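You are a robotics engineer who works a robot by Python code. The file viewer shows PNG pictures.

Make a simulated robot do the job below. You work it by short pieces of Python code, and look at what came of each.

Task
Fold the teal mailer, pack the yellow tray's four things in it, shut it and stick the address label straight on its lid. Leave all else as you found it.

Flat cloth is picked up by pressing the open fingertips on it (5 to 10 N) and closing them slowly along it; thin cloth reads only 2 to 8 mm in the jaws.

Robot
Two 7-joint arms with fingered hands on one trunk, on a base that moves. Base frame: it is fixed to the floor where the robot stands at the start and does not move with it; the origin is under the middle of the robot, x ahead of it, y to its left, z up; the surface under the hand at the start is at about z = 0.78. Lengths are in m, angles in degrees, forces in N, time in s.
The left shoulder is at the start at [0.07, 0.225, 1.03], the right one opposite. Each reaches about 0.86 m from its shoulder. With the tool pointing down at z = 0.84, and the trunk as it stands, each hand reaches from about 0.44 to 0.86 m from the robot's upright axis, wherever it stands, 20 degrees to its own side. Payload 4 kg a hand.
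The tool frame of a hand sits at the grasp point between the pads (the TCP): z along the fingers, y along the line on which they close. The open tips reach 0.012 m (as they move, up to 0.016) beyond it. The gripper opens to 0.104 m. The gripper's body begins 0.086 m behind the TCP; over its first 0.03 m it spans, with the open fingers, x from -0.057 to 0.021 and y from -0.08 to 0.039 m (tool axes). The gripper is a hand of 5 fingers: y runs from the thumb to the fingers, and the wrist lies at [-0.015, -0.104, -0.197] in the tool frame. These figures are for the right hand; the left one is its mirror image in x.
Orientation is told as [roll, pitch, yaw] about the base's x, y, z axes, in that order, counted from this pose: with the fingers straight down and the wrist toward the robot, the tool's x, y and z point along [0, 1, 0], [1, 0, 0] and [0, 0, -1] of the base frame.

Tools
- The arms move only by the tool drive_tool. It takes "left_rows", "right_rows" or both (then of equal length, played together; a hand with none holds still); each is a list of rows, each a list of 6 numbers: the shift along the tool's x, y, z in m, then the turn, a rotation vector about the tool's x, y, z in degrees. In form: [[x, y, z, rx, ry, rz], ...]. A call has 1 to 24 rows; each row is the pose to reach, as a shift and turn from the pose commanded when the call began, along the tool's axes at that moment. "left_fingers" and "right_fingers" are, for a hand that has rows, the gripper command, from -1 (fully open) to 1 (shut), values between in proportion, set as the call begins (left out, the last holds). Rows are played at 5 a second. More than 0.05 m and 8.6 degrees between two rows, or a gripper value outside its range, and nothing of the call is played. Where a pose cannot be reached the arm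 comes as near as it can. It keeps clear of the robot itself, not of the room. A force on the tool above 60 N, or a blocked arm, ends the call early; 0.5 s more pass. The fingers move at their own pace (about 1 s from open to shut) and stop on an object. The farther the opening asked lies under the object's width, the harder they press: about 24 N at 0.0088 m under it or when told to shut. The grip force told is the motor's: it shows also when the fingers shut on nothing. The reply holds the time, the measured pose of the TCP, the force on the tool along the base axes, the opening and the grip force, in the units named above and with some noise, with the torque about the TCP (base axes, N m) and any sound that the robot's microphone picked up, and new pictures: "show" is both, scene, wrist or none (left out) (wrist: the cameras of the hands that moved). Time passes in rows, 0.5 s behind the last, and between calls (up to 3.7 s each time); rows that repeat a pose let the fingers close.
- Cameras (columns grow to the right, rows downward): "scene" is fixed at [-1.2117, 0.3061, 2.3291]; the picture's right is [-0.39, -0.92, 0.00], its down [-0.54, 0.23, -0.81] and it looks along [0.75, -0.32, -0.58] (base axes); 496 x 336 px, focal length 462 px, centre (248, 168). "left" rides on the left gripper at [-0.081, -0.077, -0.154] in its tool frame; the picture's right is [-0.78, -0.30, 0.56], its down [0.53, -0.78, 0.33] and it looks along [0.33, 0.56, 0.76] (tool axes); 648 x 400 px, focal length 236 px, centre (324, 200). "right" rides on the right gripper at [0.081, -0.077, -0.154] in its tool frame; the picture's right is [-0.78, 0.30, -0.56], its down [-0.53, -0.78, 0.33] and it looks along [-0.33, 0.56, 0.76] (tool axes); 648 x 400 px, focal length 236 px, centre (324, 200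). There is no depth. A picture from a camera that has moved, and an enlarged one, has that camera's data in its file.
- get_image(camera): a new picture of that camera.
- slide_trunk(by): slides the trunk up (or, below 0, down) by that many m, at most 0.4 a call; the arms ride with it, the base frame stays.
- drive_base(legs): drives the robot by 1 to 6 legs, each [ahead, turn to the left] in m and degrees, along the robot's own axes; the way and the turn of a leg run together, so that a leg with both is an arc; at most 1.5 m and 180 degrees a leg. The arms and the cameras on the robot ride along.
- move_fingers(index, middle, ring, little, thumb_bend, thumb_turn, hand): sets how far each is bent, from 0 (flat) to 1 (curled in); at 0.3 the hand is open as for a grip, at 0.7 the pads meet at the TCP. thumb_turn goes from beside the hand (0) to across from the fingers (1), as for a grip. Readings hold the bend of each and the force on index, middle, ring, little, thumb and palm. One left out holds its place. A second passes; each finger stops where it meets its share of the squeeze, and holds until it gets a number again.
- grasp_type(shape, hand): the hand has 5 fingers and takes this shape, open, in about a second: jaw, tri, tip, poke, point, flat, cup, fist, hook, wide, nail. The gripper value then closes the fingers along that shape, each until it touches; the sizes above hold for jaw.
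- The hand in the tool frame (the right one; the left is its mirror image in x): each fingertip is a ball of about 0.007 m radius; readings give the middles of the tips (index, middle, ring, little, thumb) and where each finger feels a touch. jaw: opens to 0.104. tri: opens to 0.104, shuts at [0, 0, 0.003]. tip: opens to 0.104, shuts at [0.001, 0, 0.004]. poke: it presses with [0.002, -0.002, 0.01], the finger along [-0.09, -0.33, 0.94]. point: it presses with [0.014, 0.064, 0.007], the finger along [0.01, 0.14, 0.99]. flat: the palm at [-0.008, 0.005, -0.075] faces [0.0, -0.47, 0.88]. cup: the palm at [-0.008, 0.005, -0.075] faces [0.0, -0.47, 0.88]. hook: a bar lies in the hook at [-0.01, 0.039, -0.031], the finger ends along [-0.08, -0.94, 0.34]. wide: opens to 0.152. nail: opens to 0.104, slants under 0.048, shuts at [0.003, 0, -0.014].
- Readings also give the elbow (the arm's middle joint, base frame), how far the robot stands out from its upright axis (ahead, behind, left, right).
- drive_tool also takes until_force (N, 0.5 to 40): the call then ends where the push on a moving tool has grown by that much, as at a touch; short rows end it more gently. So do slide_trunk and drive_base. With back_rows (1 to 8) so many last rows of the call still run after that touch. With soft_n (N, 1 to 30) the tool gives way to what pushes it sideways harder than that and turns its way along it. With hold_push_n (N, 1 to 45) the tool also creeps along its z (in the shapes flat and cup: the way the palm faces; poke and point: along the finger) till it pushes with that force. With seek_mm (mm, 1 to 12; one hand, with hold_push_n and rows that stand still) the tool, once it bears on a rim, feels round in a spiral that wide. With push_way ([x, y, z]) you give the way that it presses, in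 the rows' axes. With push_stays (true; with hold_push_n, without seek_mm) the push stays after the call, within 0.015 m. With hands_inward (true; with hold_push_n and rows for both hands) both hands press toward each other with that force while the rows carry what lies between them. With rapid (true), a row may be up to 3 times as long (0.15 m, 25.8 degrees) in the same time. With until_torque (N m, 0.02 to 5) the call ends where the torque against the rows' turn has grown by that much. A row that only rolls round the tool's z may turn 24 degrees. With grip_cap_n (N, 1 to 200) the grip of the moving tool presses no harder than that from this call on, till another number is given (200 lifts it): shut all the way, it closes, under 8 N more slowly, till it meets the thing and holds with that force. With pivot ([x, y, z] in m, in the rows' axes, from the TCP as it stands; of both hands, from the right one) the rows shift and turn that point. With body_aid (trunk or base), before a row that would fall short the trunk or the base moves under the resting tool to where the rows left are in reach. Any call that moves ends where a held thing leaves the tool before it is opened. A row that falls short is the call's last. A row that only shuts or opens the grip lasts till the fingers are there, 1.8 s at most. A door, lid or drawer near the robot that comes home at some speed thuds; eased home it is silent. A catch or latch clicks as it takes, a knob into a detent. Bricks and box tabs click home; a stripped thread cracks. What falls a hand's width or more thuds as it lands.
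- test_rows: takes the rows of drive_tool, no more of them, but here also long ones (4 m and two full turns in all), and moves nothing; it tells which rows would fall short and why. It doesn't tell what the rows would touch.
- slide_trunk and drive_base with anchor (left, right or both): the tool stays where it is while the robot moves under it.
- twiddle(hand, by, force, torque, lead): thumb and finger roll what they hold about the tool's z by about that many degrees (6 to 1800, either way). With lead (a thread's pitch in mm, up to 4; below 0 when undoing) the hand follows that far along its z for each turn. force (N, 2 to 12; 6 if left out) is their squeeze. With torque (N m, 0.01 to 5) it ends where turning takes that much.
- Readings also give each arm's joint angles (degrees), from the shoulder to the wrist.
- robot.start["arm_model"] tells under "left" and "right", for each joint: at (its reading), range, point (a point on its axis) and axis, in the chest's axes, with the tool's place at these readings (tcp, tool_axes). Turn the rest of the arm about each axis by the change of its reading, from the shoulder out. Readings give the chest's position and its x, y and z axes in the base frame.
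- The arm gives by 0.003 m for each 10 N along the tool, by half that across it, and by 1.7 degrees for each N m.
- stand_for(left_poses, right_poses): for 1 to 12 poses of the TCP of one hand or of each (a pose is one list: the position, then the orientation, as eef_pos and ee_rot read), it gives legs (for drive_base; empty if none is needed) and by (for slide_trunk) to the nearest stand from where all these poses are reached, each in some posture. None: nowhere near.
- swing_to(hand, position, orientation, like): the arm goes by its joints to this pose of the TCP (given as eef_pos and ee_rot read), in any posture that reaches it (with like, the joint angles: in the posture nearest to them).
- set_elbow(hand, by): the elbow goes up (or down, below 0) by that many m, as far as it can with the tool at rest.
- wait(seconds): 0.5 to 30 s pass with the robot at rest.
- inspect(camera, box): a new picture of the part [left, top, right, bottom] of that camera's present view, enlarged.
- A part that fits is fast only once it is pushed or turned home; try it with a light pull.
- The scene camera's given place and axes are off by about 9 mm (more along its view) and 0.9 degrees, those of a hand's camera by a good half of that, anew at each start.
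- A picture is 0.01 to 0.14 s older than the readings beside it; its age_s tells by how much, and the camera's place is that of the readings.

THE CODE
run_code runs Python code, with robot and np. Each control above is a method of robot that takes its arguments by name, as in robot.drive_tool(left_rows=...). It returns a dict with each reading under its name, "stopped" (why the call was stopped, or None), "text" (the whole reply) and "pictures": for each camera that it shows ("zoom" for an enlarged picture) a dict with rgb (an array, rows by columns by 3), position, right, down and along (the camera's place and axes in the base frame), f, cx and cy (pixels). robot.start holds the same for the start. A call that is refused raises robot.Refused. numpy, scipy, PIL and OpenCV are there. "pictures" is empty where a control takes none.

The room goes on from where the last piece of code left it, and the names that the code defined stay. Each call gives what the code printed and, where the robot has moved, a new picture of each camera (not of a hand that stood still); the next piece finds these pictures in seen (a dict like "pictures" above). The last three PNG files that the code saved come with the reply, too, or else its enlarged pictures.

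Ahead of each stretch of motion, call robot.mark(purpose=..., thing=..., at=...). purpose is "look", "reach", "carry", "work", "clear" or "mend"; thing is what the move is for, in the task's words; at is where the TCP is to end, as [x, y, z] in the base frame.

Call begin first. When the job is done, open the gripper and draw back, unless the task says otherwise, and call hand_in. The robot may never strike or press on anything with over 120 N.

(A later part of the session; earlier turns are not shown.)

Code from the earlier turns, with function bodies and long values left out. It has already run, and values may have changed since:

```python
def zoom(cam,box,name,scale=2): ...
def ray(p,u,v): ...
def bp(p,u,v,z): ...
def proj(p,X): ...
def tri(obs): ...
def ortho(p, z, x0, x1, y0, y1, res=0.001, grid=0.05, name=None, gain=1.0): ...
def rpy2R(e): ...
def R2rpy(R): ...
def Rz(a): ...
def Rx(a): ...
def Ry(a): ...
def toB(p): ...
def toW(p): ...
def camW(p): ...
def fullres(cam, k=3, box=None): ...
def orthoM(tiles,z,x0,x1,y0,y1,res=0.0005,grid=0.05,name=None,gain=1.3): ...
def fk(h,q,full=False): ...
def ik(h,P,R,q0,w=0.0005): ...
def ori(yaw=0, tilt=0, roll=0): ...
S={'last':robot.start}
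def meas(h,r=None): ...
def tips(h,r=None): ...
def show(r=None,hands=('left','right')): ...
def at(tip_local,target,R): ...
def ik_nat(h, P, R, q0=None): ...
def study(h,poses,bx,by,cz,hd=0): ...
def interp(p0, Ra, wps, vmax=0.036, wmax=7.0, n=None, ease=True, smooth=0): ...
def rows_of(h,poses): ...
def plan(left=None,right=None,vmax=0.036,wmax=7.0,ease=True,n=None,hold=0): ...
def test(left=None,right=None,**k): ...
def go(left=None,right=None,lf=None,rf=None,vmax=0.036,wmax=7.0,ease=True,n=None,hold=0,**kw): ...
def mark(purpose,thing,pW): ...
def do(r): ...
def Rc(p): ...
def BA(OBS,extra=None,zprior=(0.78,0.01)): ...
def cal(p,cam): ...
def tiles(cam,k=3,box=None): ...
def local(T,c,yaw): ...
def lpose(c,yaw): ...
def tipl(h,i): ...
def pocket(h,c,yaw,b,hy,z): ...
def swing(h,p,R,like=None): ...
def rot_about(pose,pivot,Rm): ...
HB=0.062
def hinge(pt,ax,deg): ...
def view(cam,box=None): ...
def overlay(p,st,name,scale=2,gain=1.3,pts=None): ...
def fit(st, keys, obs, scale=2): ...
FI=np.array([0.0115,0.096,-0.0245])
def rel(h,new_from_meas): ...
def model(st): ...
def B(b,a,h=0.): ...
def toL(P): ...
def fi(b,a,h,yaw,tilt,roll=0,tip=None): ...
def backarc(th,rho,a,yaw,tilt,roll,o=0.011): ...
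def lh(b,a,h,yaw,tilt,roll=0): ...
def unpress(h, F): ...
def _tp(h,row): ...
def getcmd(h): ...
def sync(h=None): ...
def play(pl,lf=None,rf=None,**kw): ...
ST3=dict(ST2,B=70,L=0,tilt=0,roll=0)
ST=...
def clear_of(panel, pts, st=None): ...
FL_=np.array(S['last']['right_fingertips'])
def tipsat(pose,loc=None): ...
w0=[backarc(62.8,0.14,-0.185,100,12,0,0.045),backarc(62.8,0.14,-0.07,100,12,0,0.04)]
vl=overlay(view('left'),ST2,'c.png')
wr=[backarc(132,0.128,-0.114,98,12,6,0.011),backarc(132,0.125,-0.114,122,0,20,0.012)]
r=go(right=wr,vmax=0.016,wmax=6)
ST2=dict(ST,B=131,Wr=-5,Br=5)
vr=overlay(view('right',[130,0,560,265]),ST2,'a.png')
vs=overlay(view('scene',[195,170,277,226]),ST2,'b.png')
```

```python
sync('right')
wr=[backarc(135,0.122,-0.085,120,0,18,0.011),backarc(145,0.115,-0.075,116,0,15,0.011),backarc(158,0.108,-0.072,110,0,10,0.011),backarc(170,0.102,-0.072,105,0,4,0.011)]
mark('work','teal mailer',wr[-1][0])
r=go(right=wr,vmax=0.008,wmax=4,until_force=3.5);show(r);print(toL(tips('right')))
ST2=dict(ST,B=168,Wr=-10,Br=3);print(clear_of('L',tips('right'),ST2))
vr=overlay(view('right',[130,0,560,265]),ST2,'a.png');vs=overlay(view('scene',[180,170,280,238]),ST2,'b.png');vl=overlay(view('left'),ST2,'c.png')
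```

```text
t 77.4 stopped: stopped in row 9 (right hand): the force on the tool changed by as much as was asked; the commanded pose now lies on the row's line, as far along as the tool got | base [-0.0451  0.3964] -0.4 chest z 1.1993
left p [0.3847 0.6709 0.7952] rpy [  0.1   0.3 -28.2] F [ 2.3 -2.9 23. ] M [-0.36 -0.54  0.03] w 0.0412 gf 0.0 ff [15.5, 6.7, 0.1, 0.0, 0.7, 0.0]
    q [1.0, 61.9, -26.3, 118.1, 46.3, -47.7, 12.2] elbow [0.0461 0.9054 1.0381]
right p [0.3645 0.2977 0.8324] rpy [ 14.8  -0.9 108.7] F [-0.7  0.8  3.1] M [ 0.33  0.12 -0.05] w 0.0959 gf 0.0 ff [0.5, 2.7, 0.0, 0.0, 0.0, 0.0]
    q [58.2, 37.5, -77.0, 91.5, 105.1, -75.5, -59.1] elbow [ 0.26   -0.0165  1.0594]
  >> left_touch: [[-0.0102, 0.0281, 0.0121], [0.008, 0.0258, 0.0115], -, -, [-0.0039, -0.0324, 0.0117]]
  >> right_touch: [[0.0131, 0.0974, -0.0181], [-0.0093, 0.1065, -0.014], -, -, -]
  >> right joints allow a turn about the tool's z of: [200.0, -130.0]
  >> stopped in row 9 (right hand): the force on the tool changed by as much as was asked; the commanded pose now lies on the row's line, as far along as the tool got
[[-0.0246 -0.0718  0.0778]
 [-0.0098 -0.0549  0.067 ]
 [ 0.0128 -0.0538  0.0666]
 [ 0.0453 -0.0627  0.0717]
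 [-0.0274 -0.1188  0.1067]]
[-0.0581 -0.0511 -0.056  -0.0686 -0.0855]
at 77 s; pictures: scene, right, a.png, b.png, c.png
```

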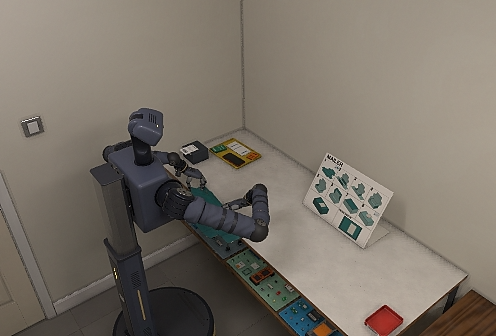

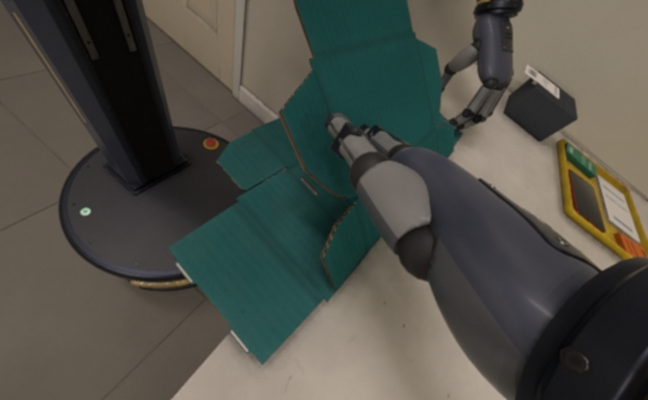

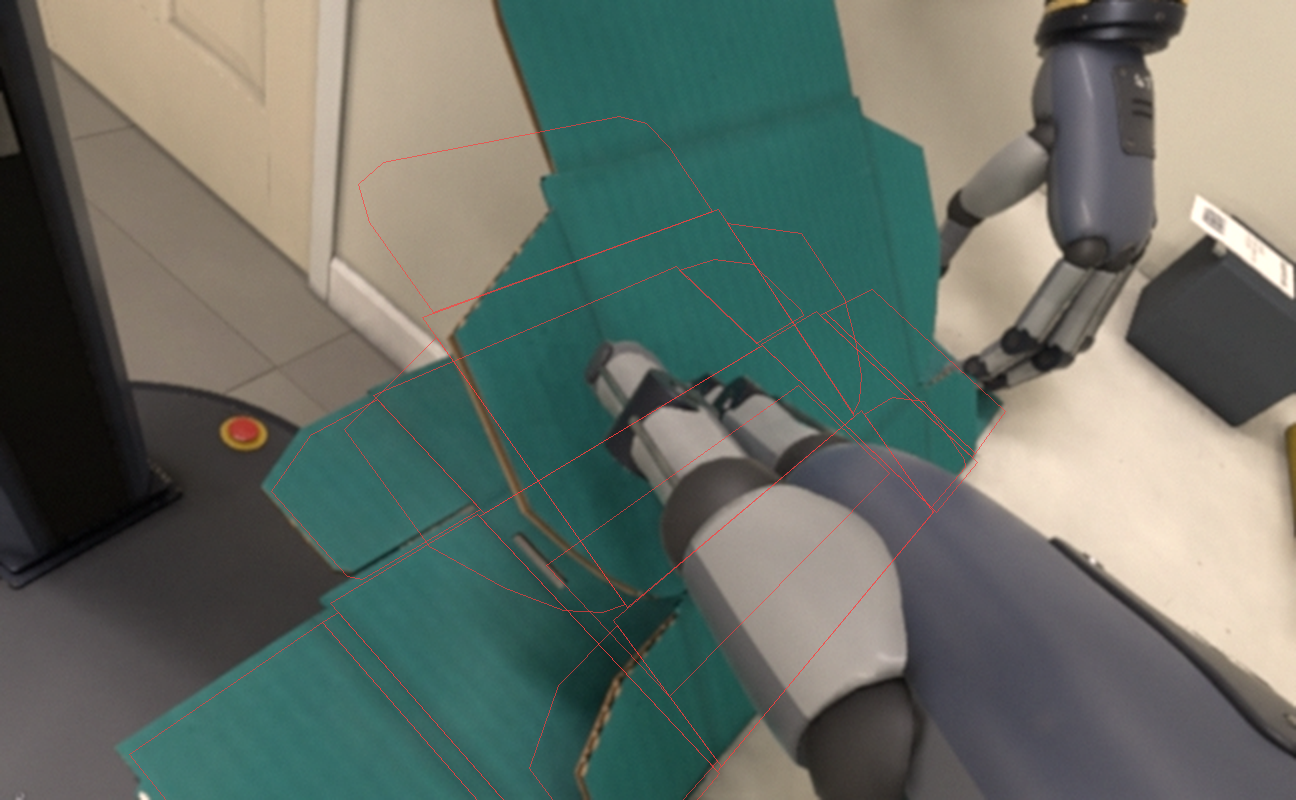

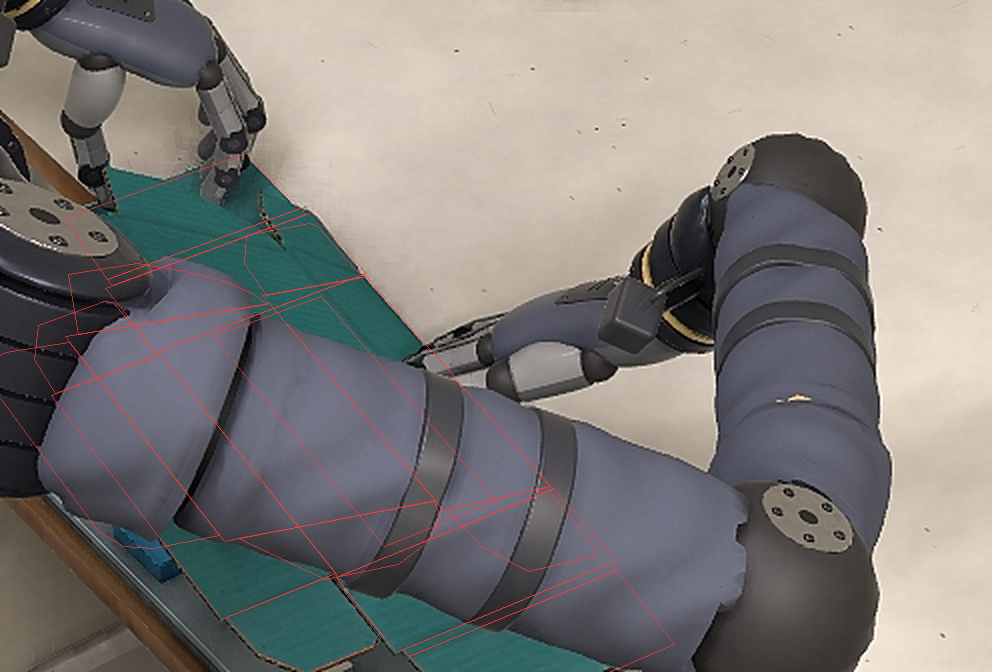

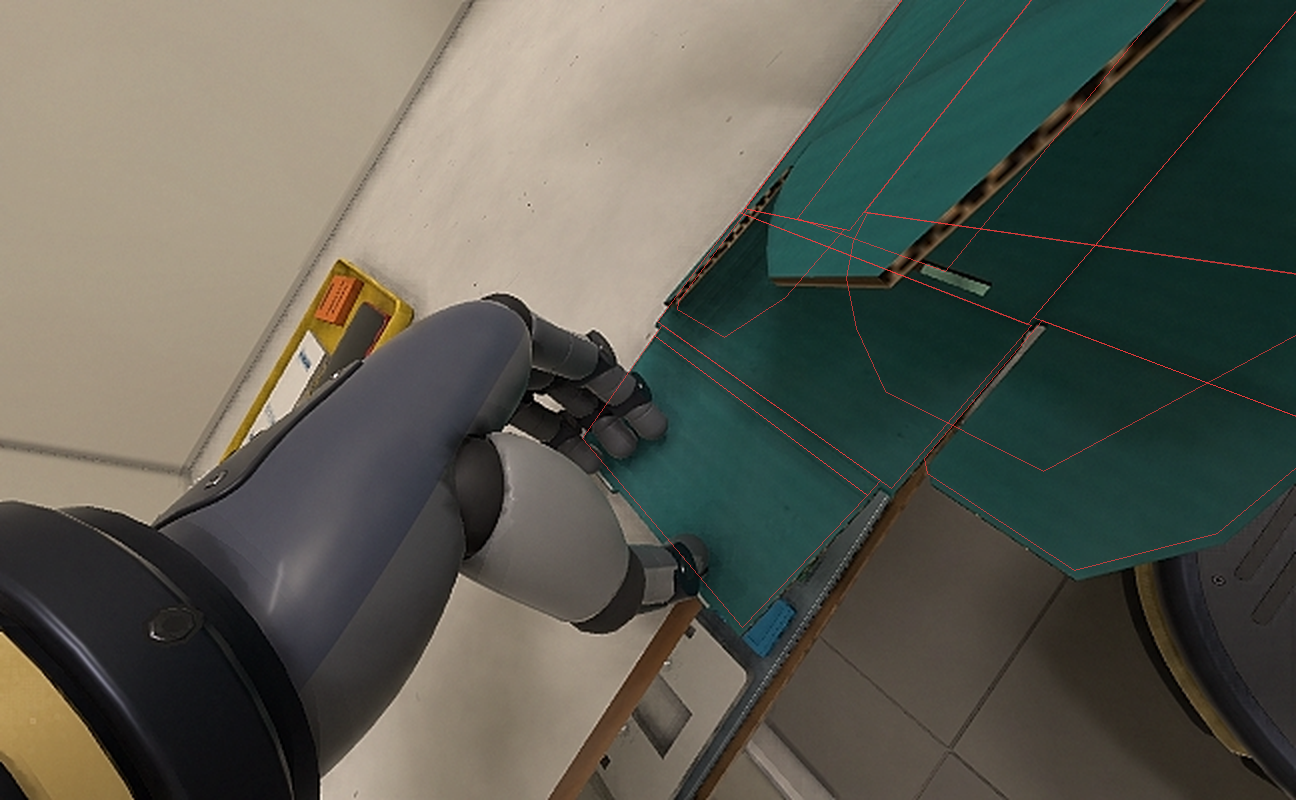

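```python
sync('right')
wr=[backarc(125,0.115,-0.078,116,2,15,0.012),backarc(100,0.115,-0.085,112,5,10,0.014),backarc(80,0.11,-0.10,108,6,5,0.02),backarc(66,0.095,-0.125,104,5,0,0.032),fi(0.135,-0.165,0.055,100,3,0)]
test(right=wr,vmax=0.026,wmax=5)
mark('reach','teal mailer',wr[-1][0])
r=go(right=wr,vmax=0.026,wmax=5);show(r);print(toL(tips('right')))
ST2=dict(ST,B=70,Wr=-15,Br=8)
vr=overlay(view('right',[130,0,560,265]),ST2,'a.png');vs=overlay(view('scene',[180,140,310,230]),ST2,'b.png');vl=overlay(view('left'),ST2,'c.png')
```

```text
10 rows: every row is in reach
right fingertips at the last pose, as now bent (base frame): [[0.387, -0.393, 0.837], [0.404, -0.411, 0.833], [0.401, -0.434, 0.837], [0.387, -0.462, 0.848], [0.339, -0.377, 0.858]]
t 80.0 stopped: None | base [-0.0451  0.3964] -0.4 chest z 1.2007
left p [0.3851 0.671  0.7952] rpy [  0.2   0.2 -28.4] F [ 3.1 -2.5 22.2] M [-0.37 -0.5   0.01] w 0.0404 gf 0.0 ff [14.5, 8.4, 0.0, 0.0, 0.0, 0.0]
    q [1.0, 61.8, -26.3, 118.1, 46.0, -47.6, 12.2] elbow [0.0461 0.9054 1.0381]
right p [0.4941 0.1843 0.808 ] rpy [-0.3 -3.4 93.3] F [1.2 0.6 0.2] M [0.01 0.02 0.01] w 0.0 gf 0.0 ff [0.0, 0.1, 0.1, 0.0, 0.0, 0.0]
    q [54.3, 43.6, -66.7, 72.6, 106.8, -67.9, -79.3] elbow [ 0.2338 -0.0432  1.06  ]
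  >> left_touch: [[-0.0097, 0.0283, 0.0125], [0.0081, 0.0258, 0.0124], -, -, -]
  >> right joints allow a turn about the tool's z of: [220.0, -110.0]
[[ 0.1353 -0.1639  0.0558]
 [ 0.1555 -0.1509  0.0475]
 [ 0.1774 -0.1554  0.0555]
 [ 0.2041 -0.1737  0.0661]
 [ 0.1125 -0.2083  0.0757]]
at 80 s; pictures: scene, right, a.png, b.png, c.png
```

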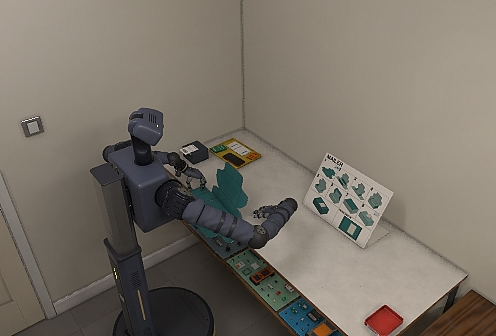

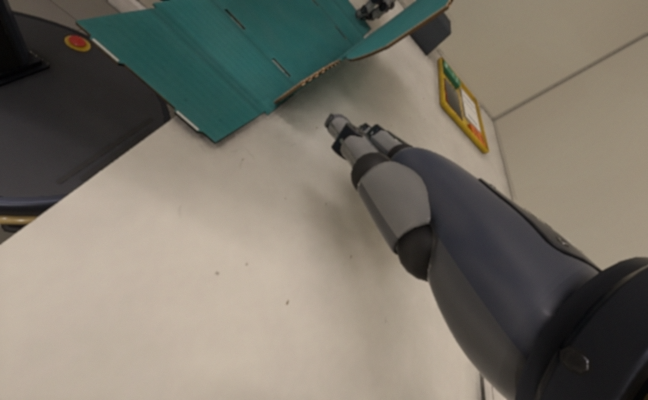

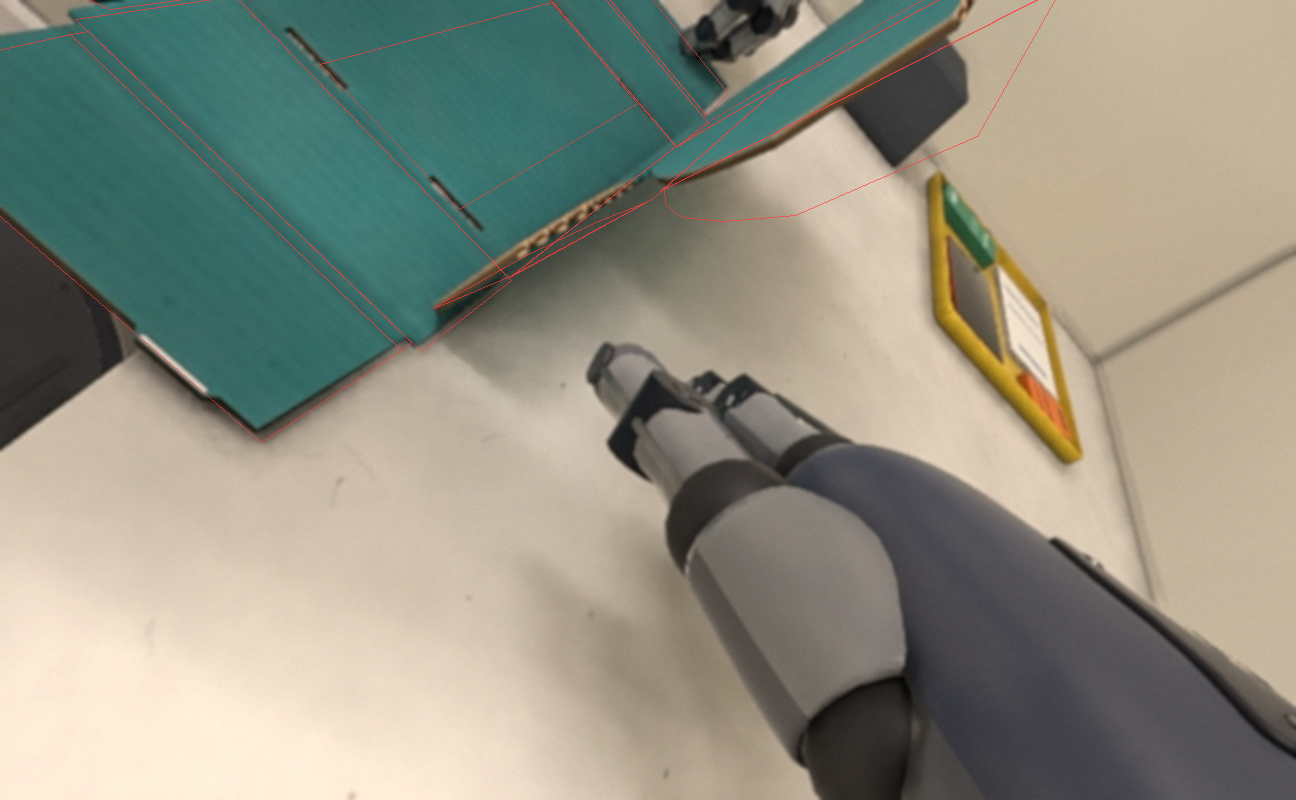

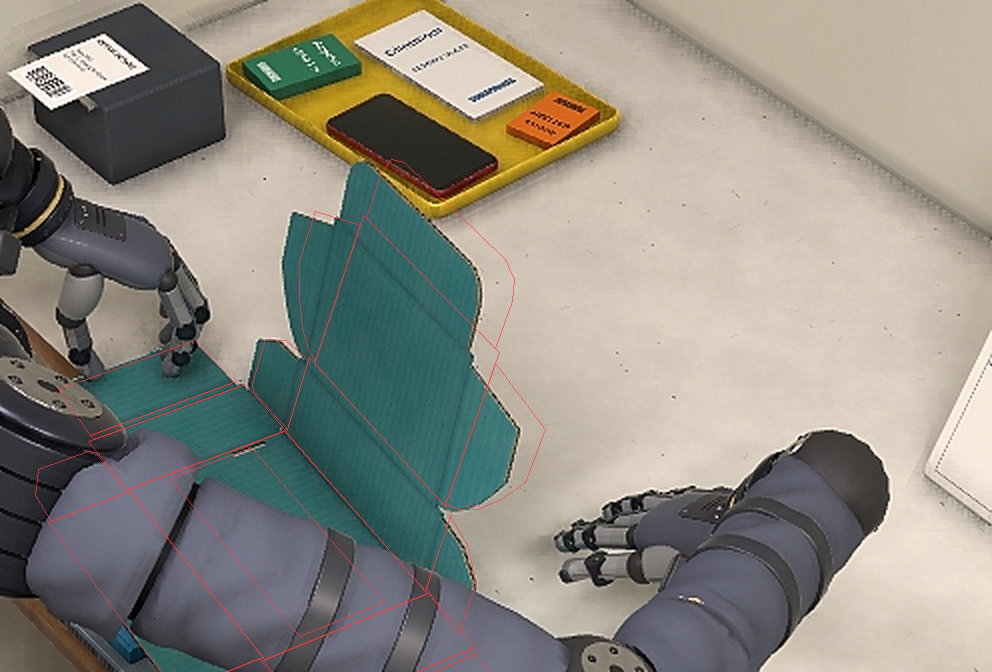

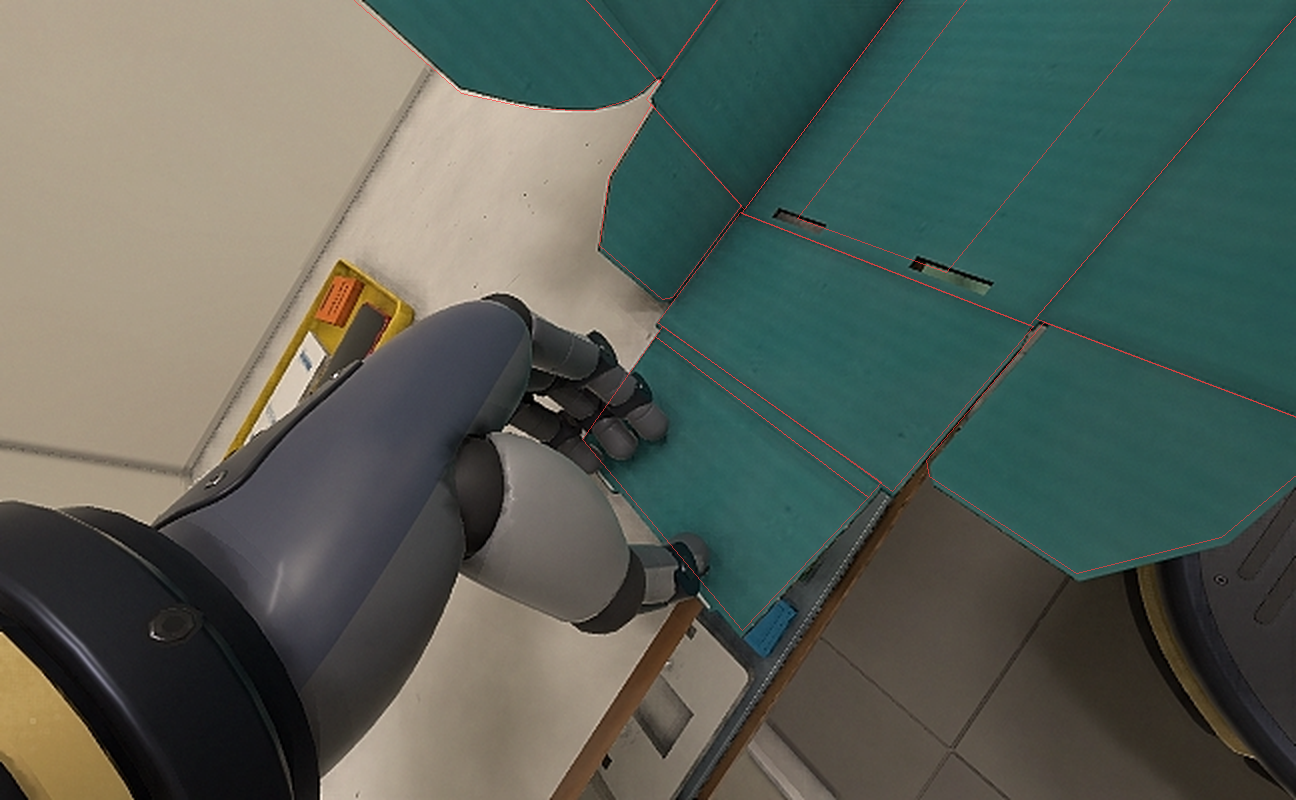

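```python
ST=fit(ST2,['x','y','yaw','B','L','Br','Wr'],[(vl,'slots',3,951,275),(vl,'slots',2,799,220),(vl,'Fl',0,1047,324),(vl,'Fl',3,1079,579),(vl,'Wl',3,461,90),(vl,'Bl',3,599,249),
  (vr,'slots',0,317,58),(vr,'slots',1,456,203),(vr,'Ir',2,259,430),(vr,'Br',4,436,306),(vr,'Wr',2,962,12),(vr,'Wr',3,775,141),(vr,'Wr',0,657,176),(vs,'Wl',2,293,212),(vs,'Wr',2,519,428),(vs,'L',1,473,354),(vs,'Bl',3,260,340)])
_=overlay(vr,ST,'a.png');_=overlay(vs,ST,'b.png')
```

```text
{'x': 0.3605, 'y': 0.457, 'tilt': 0, 'B': 72.8, 'L': 4.3, 'yaw': -6.7, 'roll': 0, 'Or': 0, 'Br': 6.1, 'Wr': -10.1} res [-2.5  1.2 -0.1  1.5  0.2  3.2  0.2  1.8  1.2  0.9  1.8 -0.1  1.8  2.4  1.7  2.3 -1.   5.8 -2.2  1.3 -8.4  3.  -1.5  2.   0.7 -1.  -0.3  0.1 -2.8  3.1 -3.2
  1.4  1.4 -0.9]
at 80 s; pictures: a.png, b.png
```

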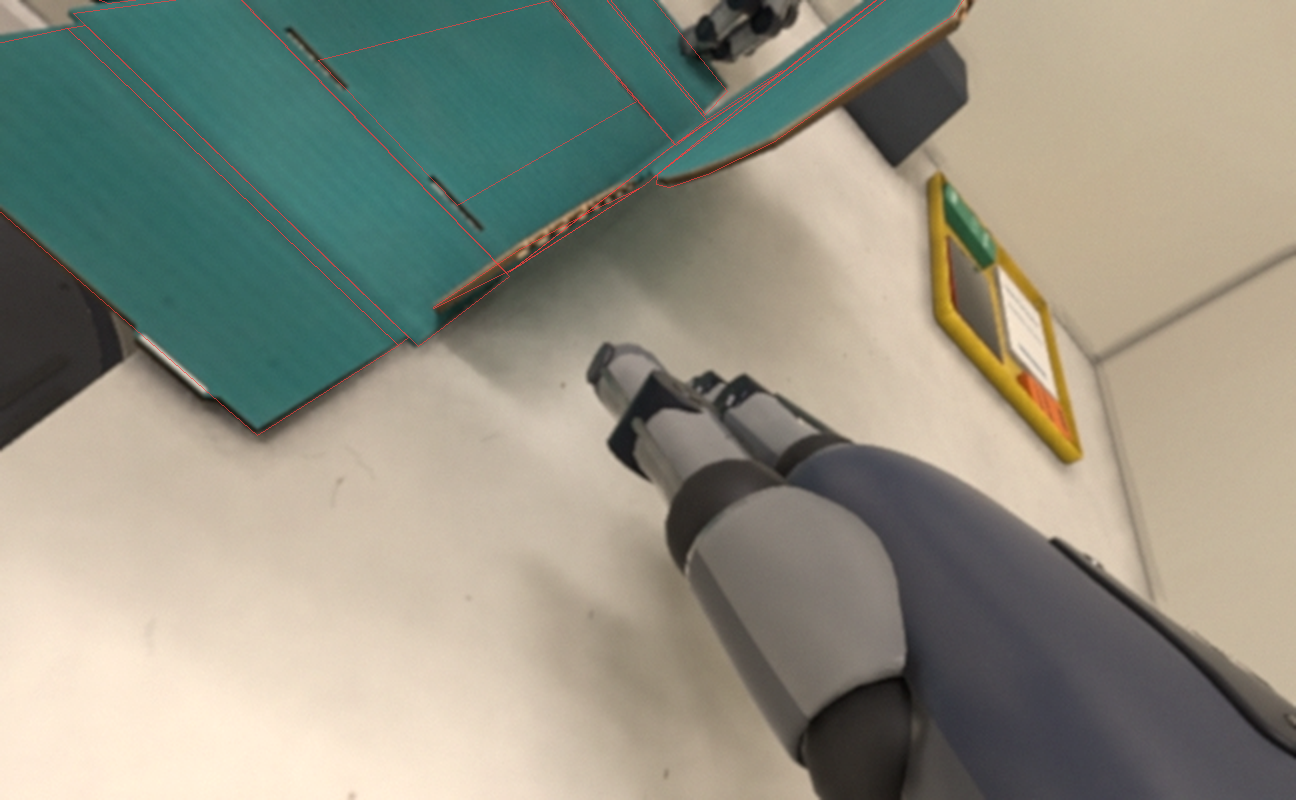

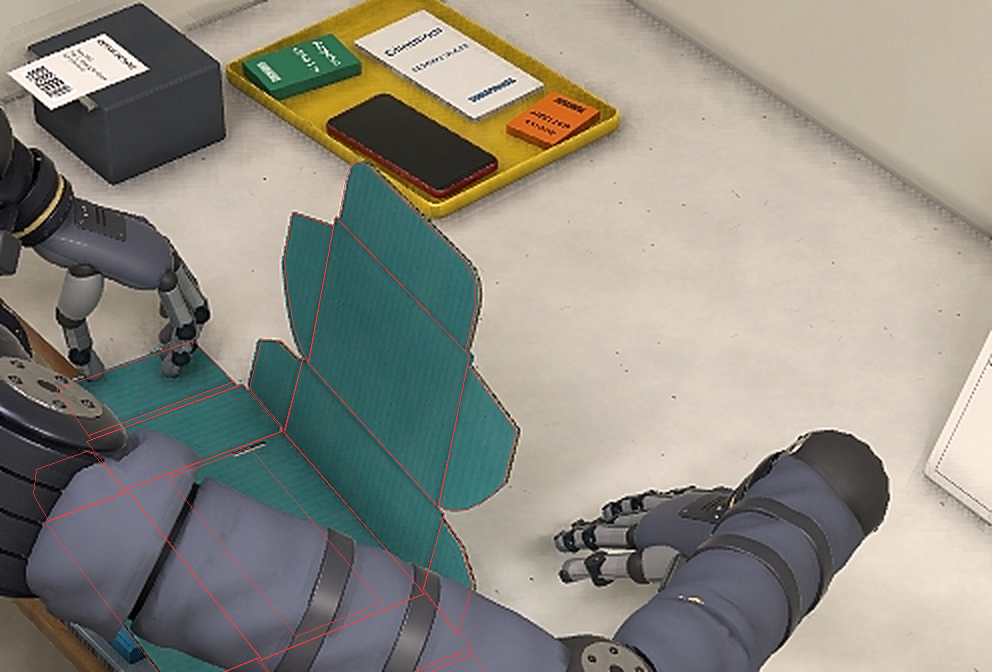

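```python
mark('reach','teal mailer',[0.26,0.26,0.80])
r=do(robot.move_fingers(index=0,middle=1,ring=1,little=1,thumb_bend=0.9,thumb_turn=0.45,hand='right'));show(r,['right']);print(r['right_fingertips'],r['right_bend'])
sync('right')
def fw(P,yaw,tilt,roll=0):
    R=ori(yaw,tilt,roll);return np.array(P)-R@FI,R
wr=[fw([0.42,0.235,0.865],80,5),fw([0.30,0.235,0.845],45,8),fw([0.262,0.262,0.81],35,8),fw([0.262,0.264,0.7835],35,8)]
test(right=wr)
r=go(right=wr);show(r,['right']);print(r['right_fingertips'],r['right_bend']);print(tips('right'))
vr=overlay(view('right'),ST,'a.png');vs=overlay(view('scene',[180,170,280,238]),ST,'b.png')
```

```text
t 81.3 stopped: None | base [-0.0451  0.3964] -0.4 chest z 1.2007
right p [0.4937 0.1843 0.808 ] rpy [-0.3 -3.3 93.3] F [ 0.3 -1.1 -0.7] M [ 0.    0.   -0.02] w 0.0627 gf 0.0 ff [0.0, 0.1, 0.0, 0.0, 0.0, 0.0]
    q [54.3, 43.6, -66.7, 72.6, 106.8, -67.9, -79.3] elbow [ 0.2338 -0.0432  1.06  ]
  >> left_mean force: [-0.58, -2.37, 23.64]
  >> left_touch: [[-0.0107, 0.0284, 0.0127], [0.0081, 0.0265, 0.0125], -, -, -]
  >> right_mean force: [-0.13, 0.01, 0.17]
[[0.0111, 0.0957, -0.0247], [-0.0105, 0.0599, 0.0081], [-0.0331, 0.05, 0.0035], [-0.0593, 0.0406, -0.0145], [0.0512, 0.031, -0.0372]] [0.0, 0.28, 0.36, 0.44, 0.94, 0.26]
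12 rows: every row is in reach
right fingertips at the last pose, as now bent (base frame): [[0.321, -0.188, 0.784], [0.283, -0.185, 0.745], [0.26, -0.194, 0.75], [0.234, -0.206, 0.765], [0.297, -0.115, 0.787]]
t 85.2 stopped: None | base [-0.0451  0.3964] -0.4 chest z 1.2012
right p [0.1936 0.2021 0.7467] rpy [ 0.2 -8.2 35.1] F [-1.2  1.   0.1] M [-0.02 -0.05  0.01] w 0.0596 gf 0.0 ff [0.0, 0.0, 0.1, 0.0, 0.0, 0.0]
    q [-16.4, 71.7, -55.5, 133.7, -29.5, -33.5, 69.6] elbow [ 0.0004 -0.1353  1.0848]
  >> left_touch: [[-0.0101, 0.0293, 0.0117], [0.0084, 0.0248, 0.0125], -, -, -]
  >> right joints allow a turn about the tool's z of: [140.0, -30.0]
[[0.0111, 0.0957, -0.0247], [-0.0098, -0.016, -0.0465], [-0.0233, -0.0166, -0.0565], [-0.0411, -0.0156, -0.062], [0.0378, 0.0274, -0.0261]] [0.0, 0.94, 0.96, 0.97, 0.95, 0.64]
[[0.2618 0.2635 0.7848]
 [0.1809 0.181  0.7904]
 [0.187  0.1688 0.8002]
 [0.1975 0.1543 0.8057]
 [0.191  0.2464 0.7766]]
at 85 s; pictures: scene, right, a.png, b.png
```

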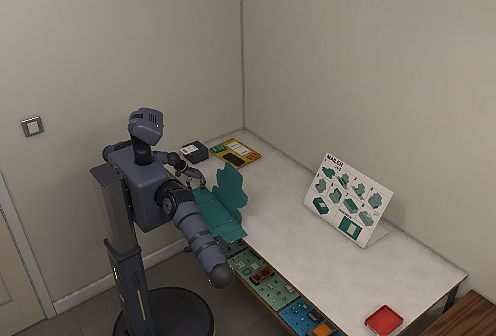

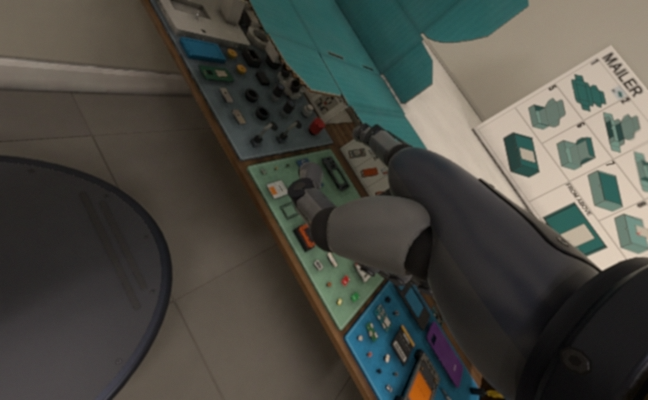

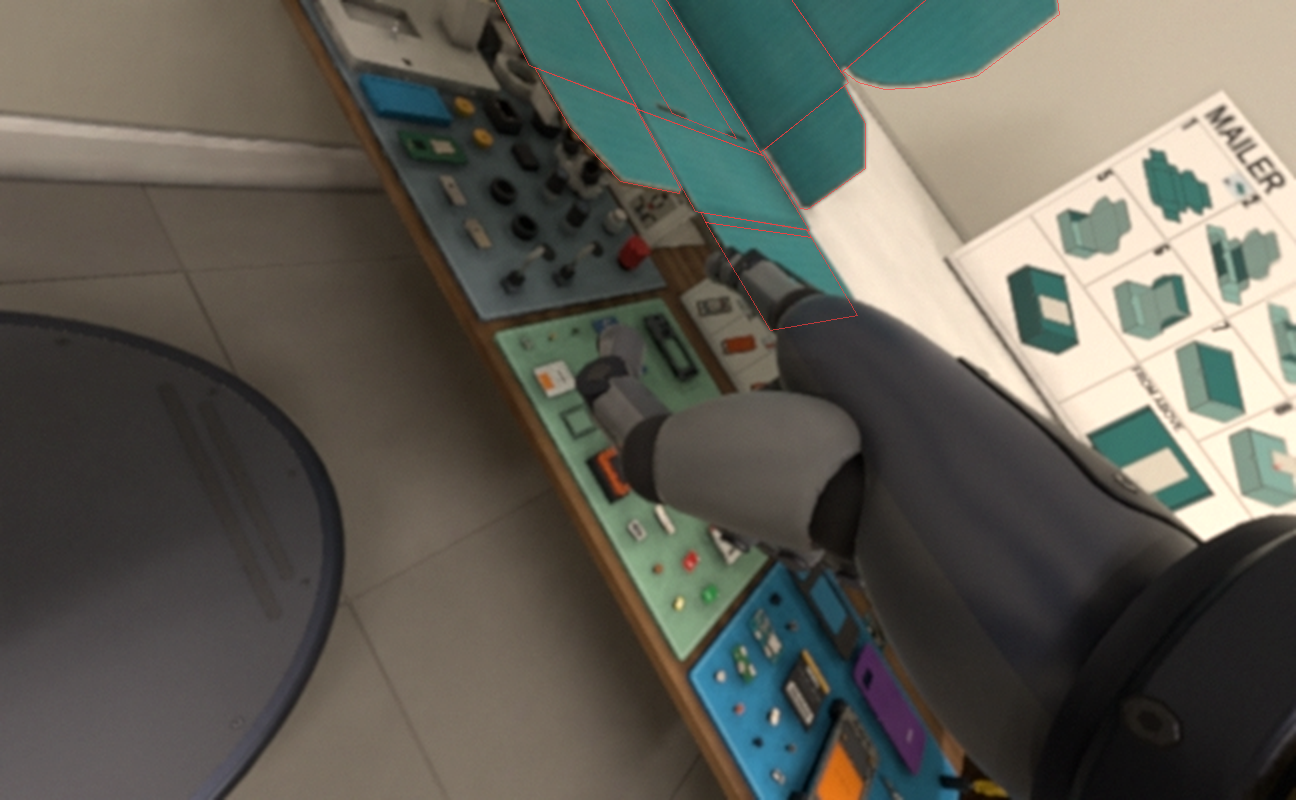

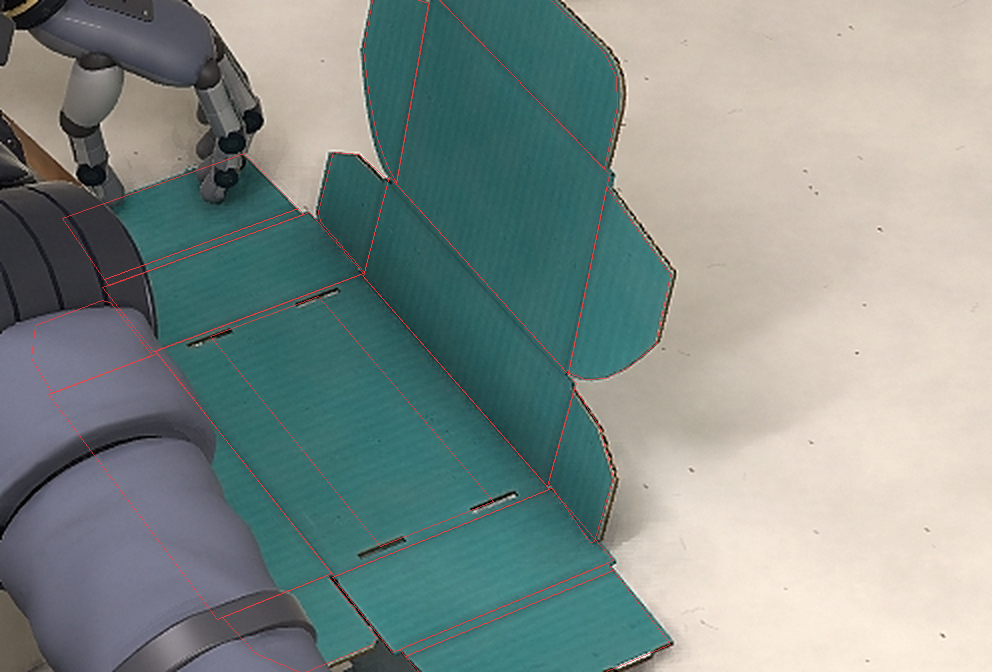

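```python
sync('right')
wr=[fw([0.272,0.264,0.7822],35,8),fw([0.297,0.258,0.7822],35,8),fw([0.3205,0.254,0.7822],35,8)]
mark('mend','teal mailer',wr[-1][0])
r=go(right=wr,vmax=0.009);show(r);print(tips('right')[0])
ST2=dict(ST,x=0.386,y=0.454,yaw=0.5)
vr=overlay(view('right',[130,0,560,265]),ST2,'a.png');vs=overlay(view('scene',[180,170,280,238]),ST2,'b.png');vl=overlay(view('left'),ST2,'c.png')
```

```text
t 87.4 stopped: None | base [-0.0451  0.3964] -0.4 chest z 1.2012
left p [0.3852 0.6722 0.7944] rpy [  0.1   0.2 -28.1] F [ 1.7 -0.9 24. ] M [-0.45 -0.53  0.05] w 0.0403 gf 0.0 ff [19.2, 4.3, 0.0, 0.0, 0.0, 0.0]
    q [0.9, 61.8, -26.3, 118.0, 46.1, -47.5, 12.2] elbow [0.0506 0.9074 1.0384]
right p [0.253  0.1907 0.7451] rpy [ 0.2 -8.5 35. ] F [-0.6  0.7  2.2] M [ 0.17 -0.16 -0.05] w 0.0588 gf 1.2 ff [2.2, 0.1, 0.0, 0.0, 0.0, 0.0]
    q [-4.3, 70.8, -56.7, 129.0, -12.9, -29.5, 60.4] elbow [ 0.0262 -0.1348  1.0773]
  >> left_touch: [[-0.0098, 0.0283, 0.0123], [0.0082, 0.025, 0.0116], -, -, -]
  >> right_touch: [[0.0104, 0.1019, -0.0224], -, -, -, -]
  >> right joints allow a turn about the tool's z of: [140.0, -30.0]
[0.3194 0.2514 0.7806]
at 87 s; pictures: scene, right, a.png, b.png, c.png
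```

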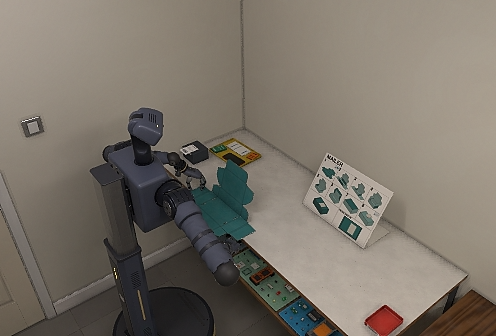

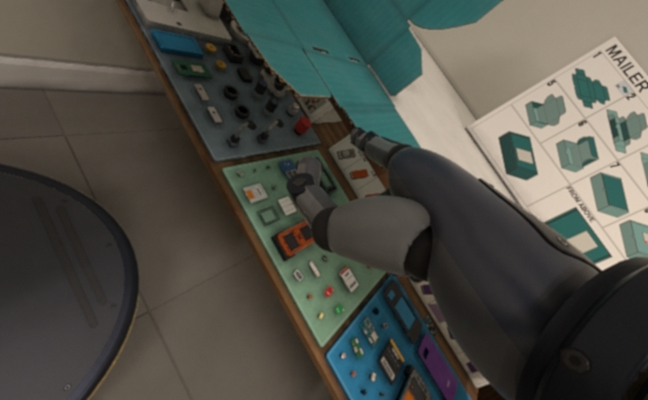

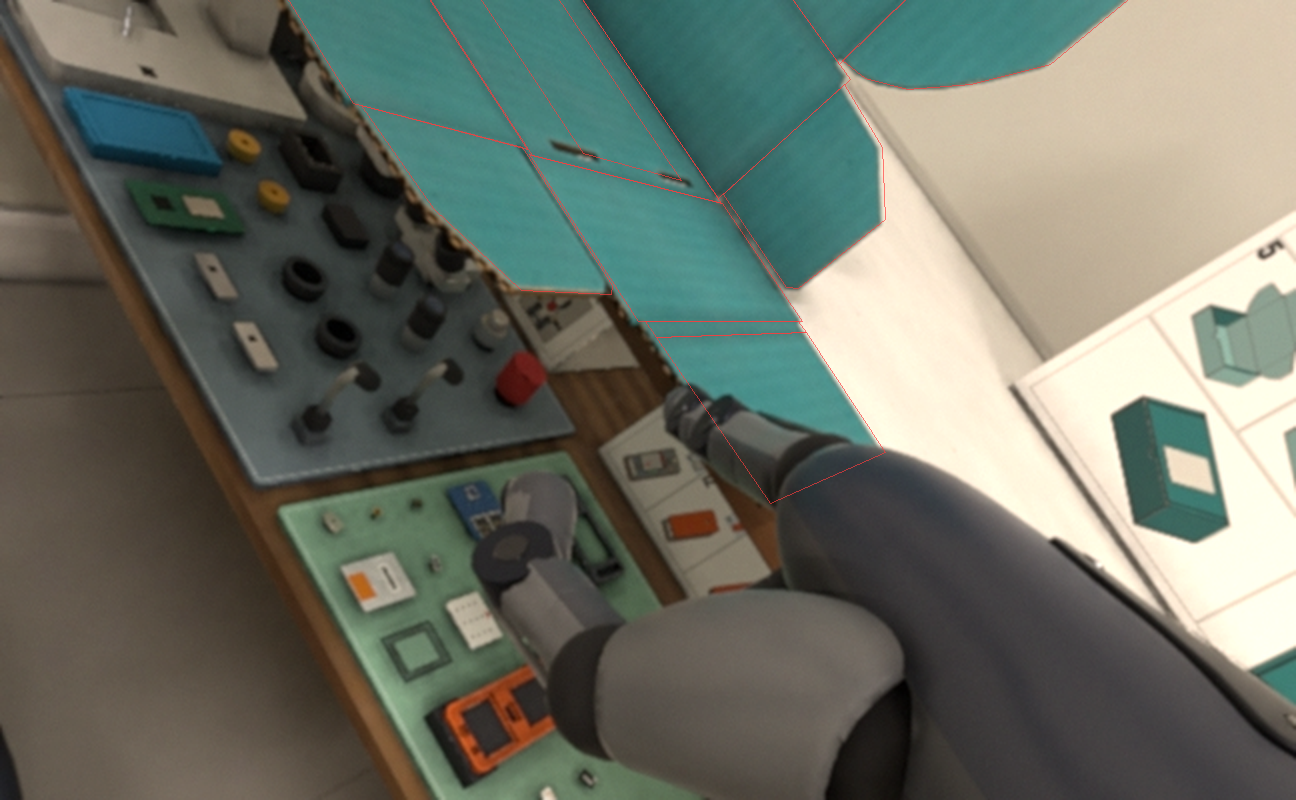

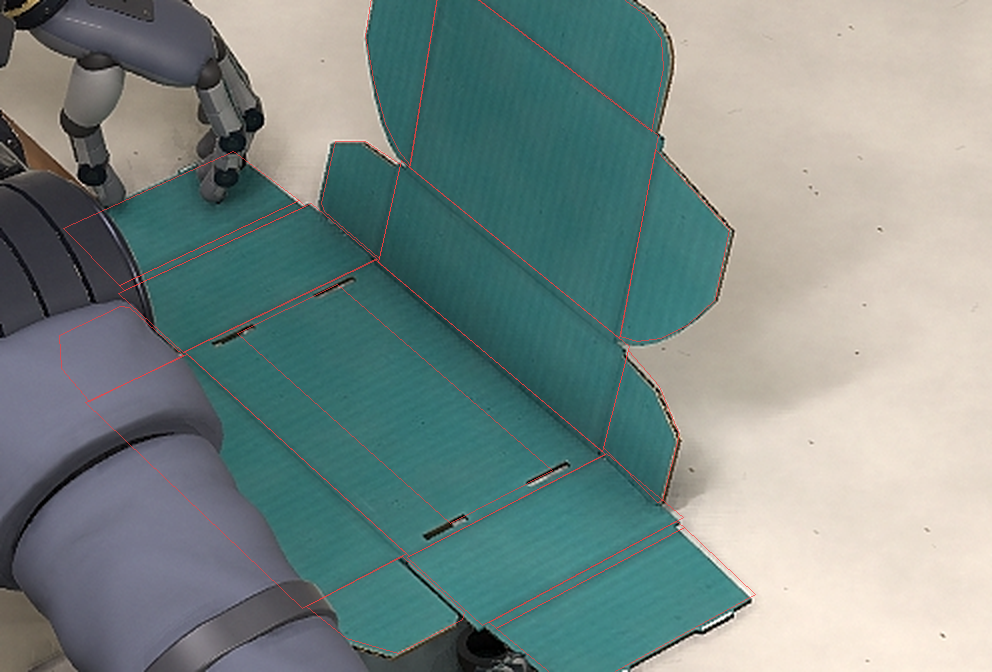

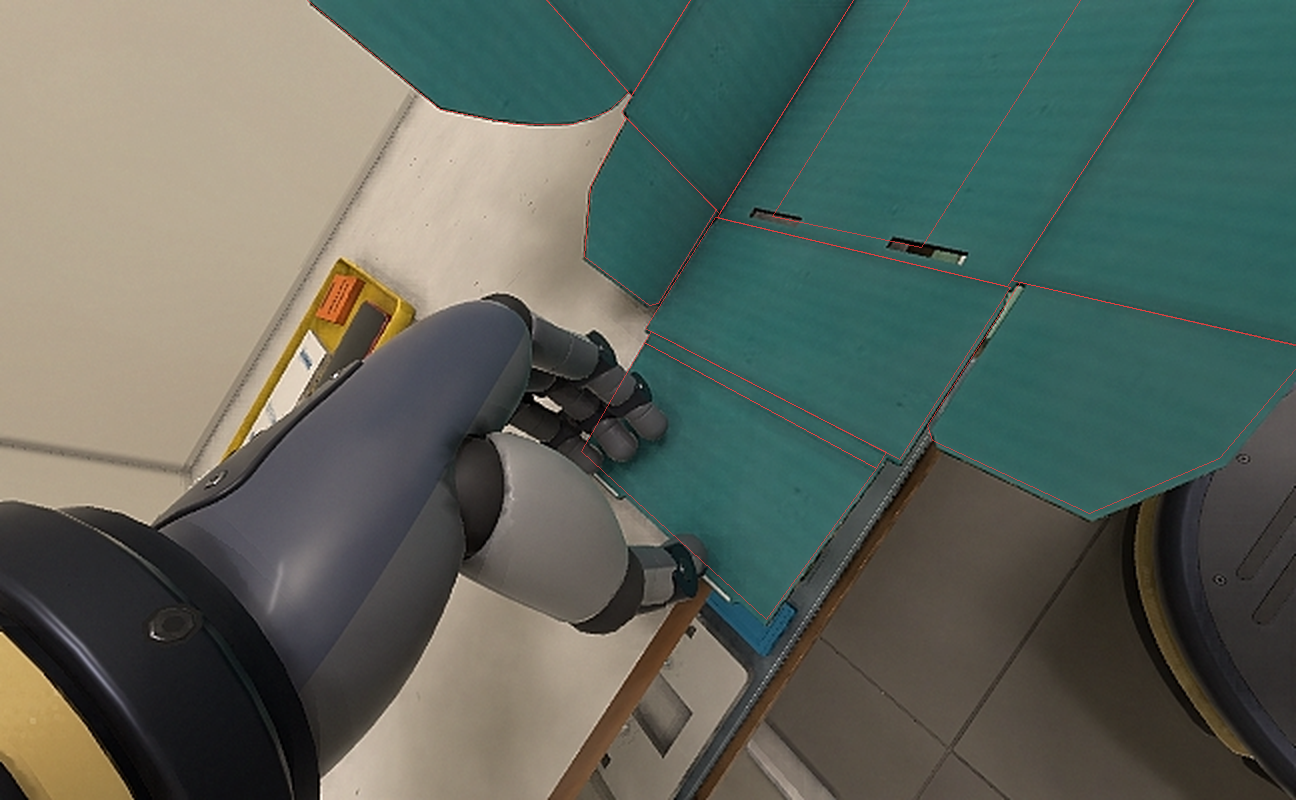

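```python
ST=dict(ST,x=0.3852,y=0.4545,yaw=0.3)
sync()
def frontarc(th,rho,a,yaw,tilt,roll=0,o=0.0105):
    t=np.radians(th)
    return fi(-HB-rho*np.cos(t)-o*np.sin(t),a,-0.0012+rho*np.sin(t)-o*np.cos(t),yaw,tilt,roll)
tgt=lh(0.011,0.045,0.0079,-5,-2)
mark('reach','teal mailer',tgt[0])
p,R=meas('left')
r=go(left=[(p+[0,0,0.008],R),(p+[-0.002,-0.01,0.025],R)],right=[fw([0.285,0.25,0.781],37,11),fw([0.262,0.262,0.778],40,15)],n=4,ease=False)
r=do(robot.move_fingers(thumb_bend=0.7,thumb_turn=0.0,hand='left'));sync()
wl=[(tgt[0]+[-0.005,0.03,0.022],tgt[1]),(tgt[0]+[0,0,0.006],tgt[1])]
wr=[fw([0.238,0.30,0.770],46,24),fw([0.238,0.385,0.760],55,35),frontarc(0,0.053,-0.04,55,35,0,0.02)]
test(left=wl,right=wr)
r=go(left=wl,right=wr);show(r);print(toL(tips('left')),r['left_bend']);print(toL(tips('right')))
vl=overlay(view('left'),ST,'c.png');vr=overlay(view('right',[130,0,560,265]),ST,'a.png')
```

```text
7 rows: every row is in reach
left fingertips at the last pose, as now bent (base frame): [[0.583, -0.257, 0.797], [0.599, -0.254, 0.797], [0.615, -0.252, 0.801], [0.631, -0.252, 0.812], [0.551, -0.224, 0.801]]
right fingertips at the last pose, as now bent (base frame): [[0.469, -0.158, 0.764], [0.364, -0.143, 0.729], [0.354, -0.155, 0.732], [0.345, -0.169, 0.735], [0.424, -0.111, 0.724]]
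t 92.4 stopped: None | base [-0.0451  0.3964] -0.4 chest z 1.2001
left p [0.3679 0.5077 0.8017] rpy [ 0.1  1.7 -4.4] F [ 1.  -0.5  0. ] M [ 0.03 -0.02  0.  ] w 0.0594 gf 0.2 ff [0.0, 0.0, 0.0, 0.0, 0.0, 0.0]
    q [8.5, 27.4, -41.4, 125.9, 2.2, -86.5, 44.6] elbow [0.0865 0.7616 0.909 ]
right p [0.2433 0.3543 0.6853] rpy [  0.1 -34.7  55.1] F [-0.3 -0.   0.6] M [-0.03 -0.02  0.02] w 0.0621 gf 0.1 ff [0.1, 0.1, 0.0, 0.0, 0.0, 0.0]
    q [-26.3, 26.8, -28.2, 103.2, -72.6, 20.6, 74.1] elbow [-0.0912  0.0298  0.9232]
  >> left joints allow a turn about the tool's z of: [250.0, -60.0]
  >> right joints allow a turn about the tool's z of: [100.0, -240.0]
[[ 0.0095  0.0454  0.0138]
 [ 0.0107  0.0619  0.0145]
 [ 0.0137  0.0781  0.0183]
 [ 0.0168  0.092   0.0304]
 [-0.0252 -0.0158  0.0405]] [0.55, 0.54, 0.55, 0.55, 0.72, 0.43]
[[-0.1142 -0.0394 -0.0199]
 [-0.1557 -0.1358 -0.0545]
 [-0.1473 -0.1496 -0.0515]
 [-0.1362 -0.1615 -0.0482]
 [-0.1704 -0.0709 -0.0592]]
at 92 s; pictures: scene, right, left, c.png, a.png
```

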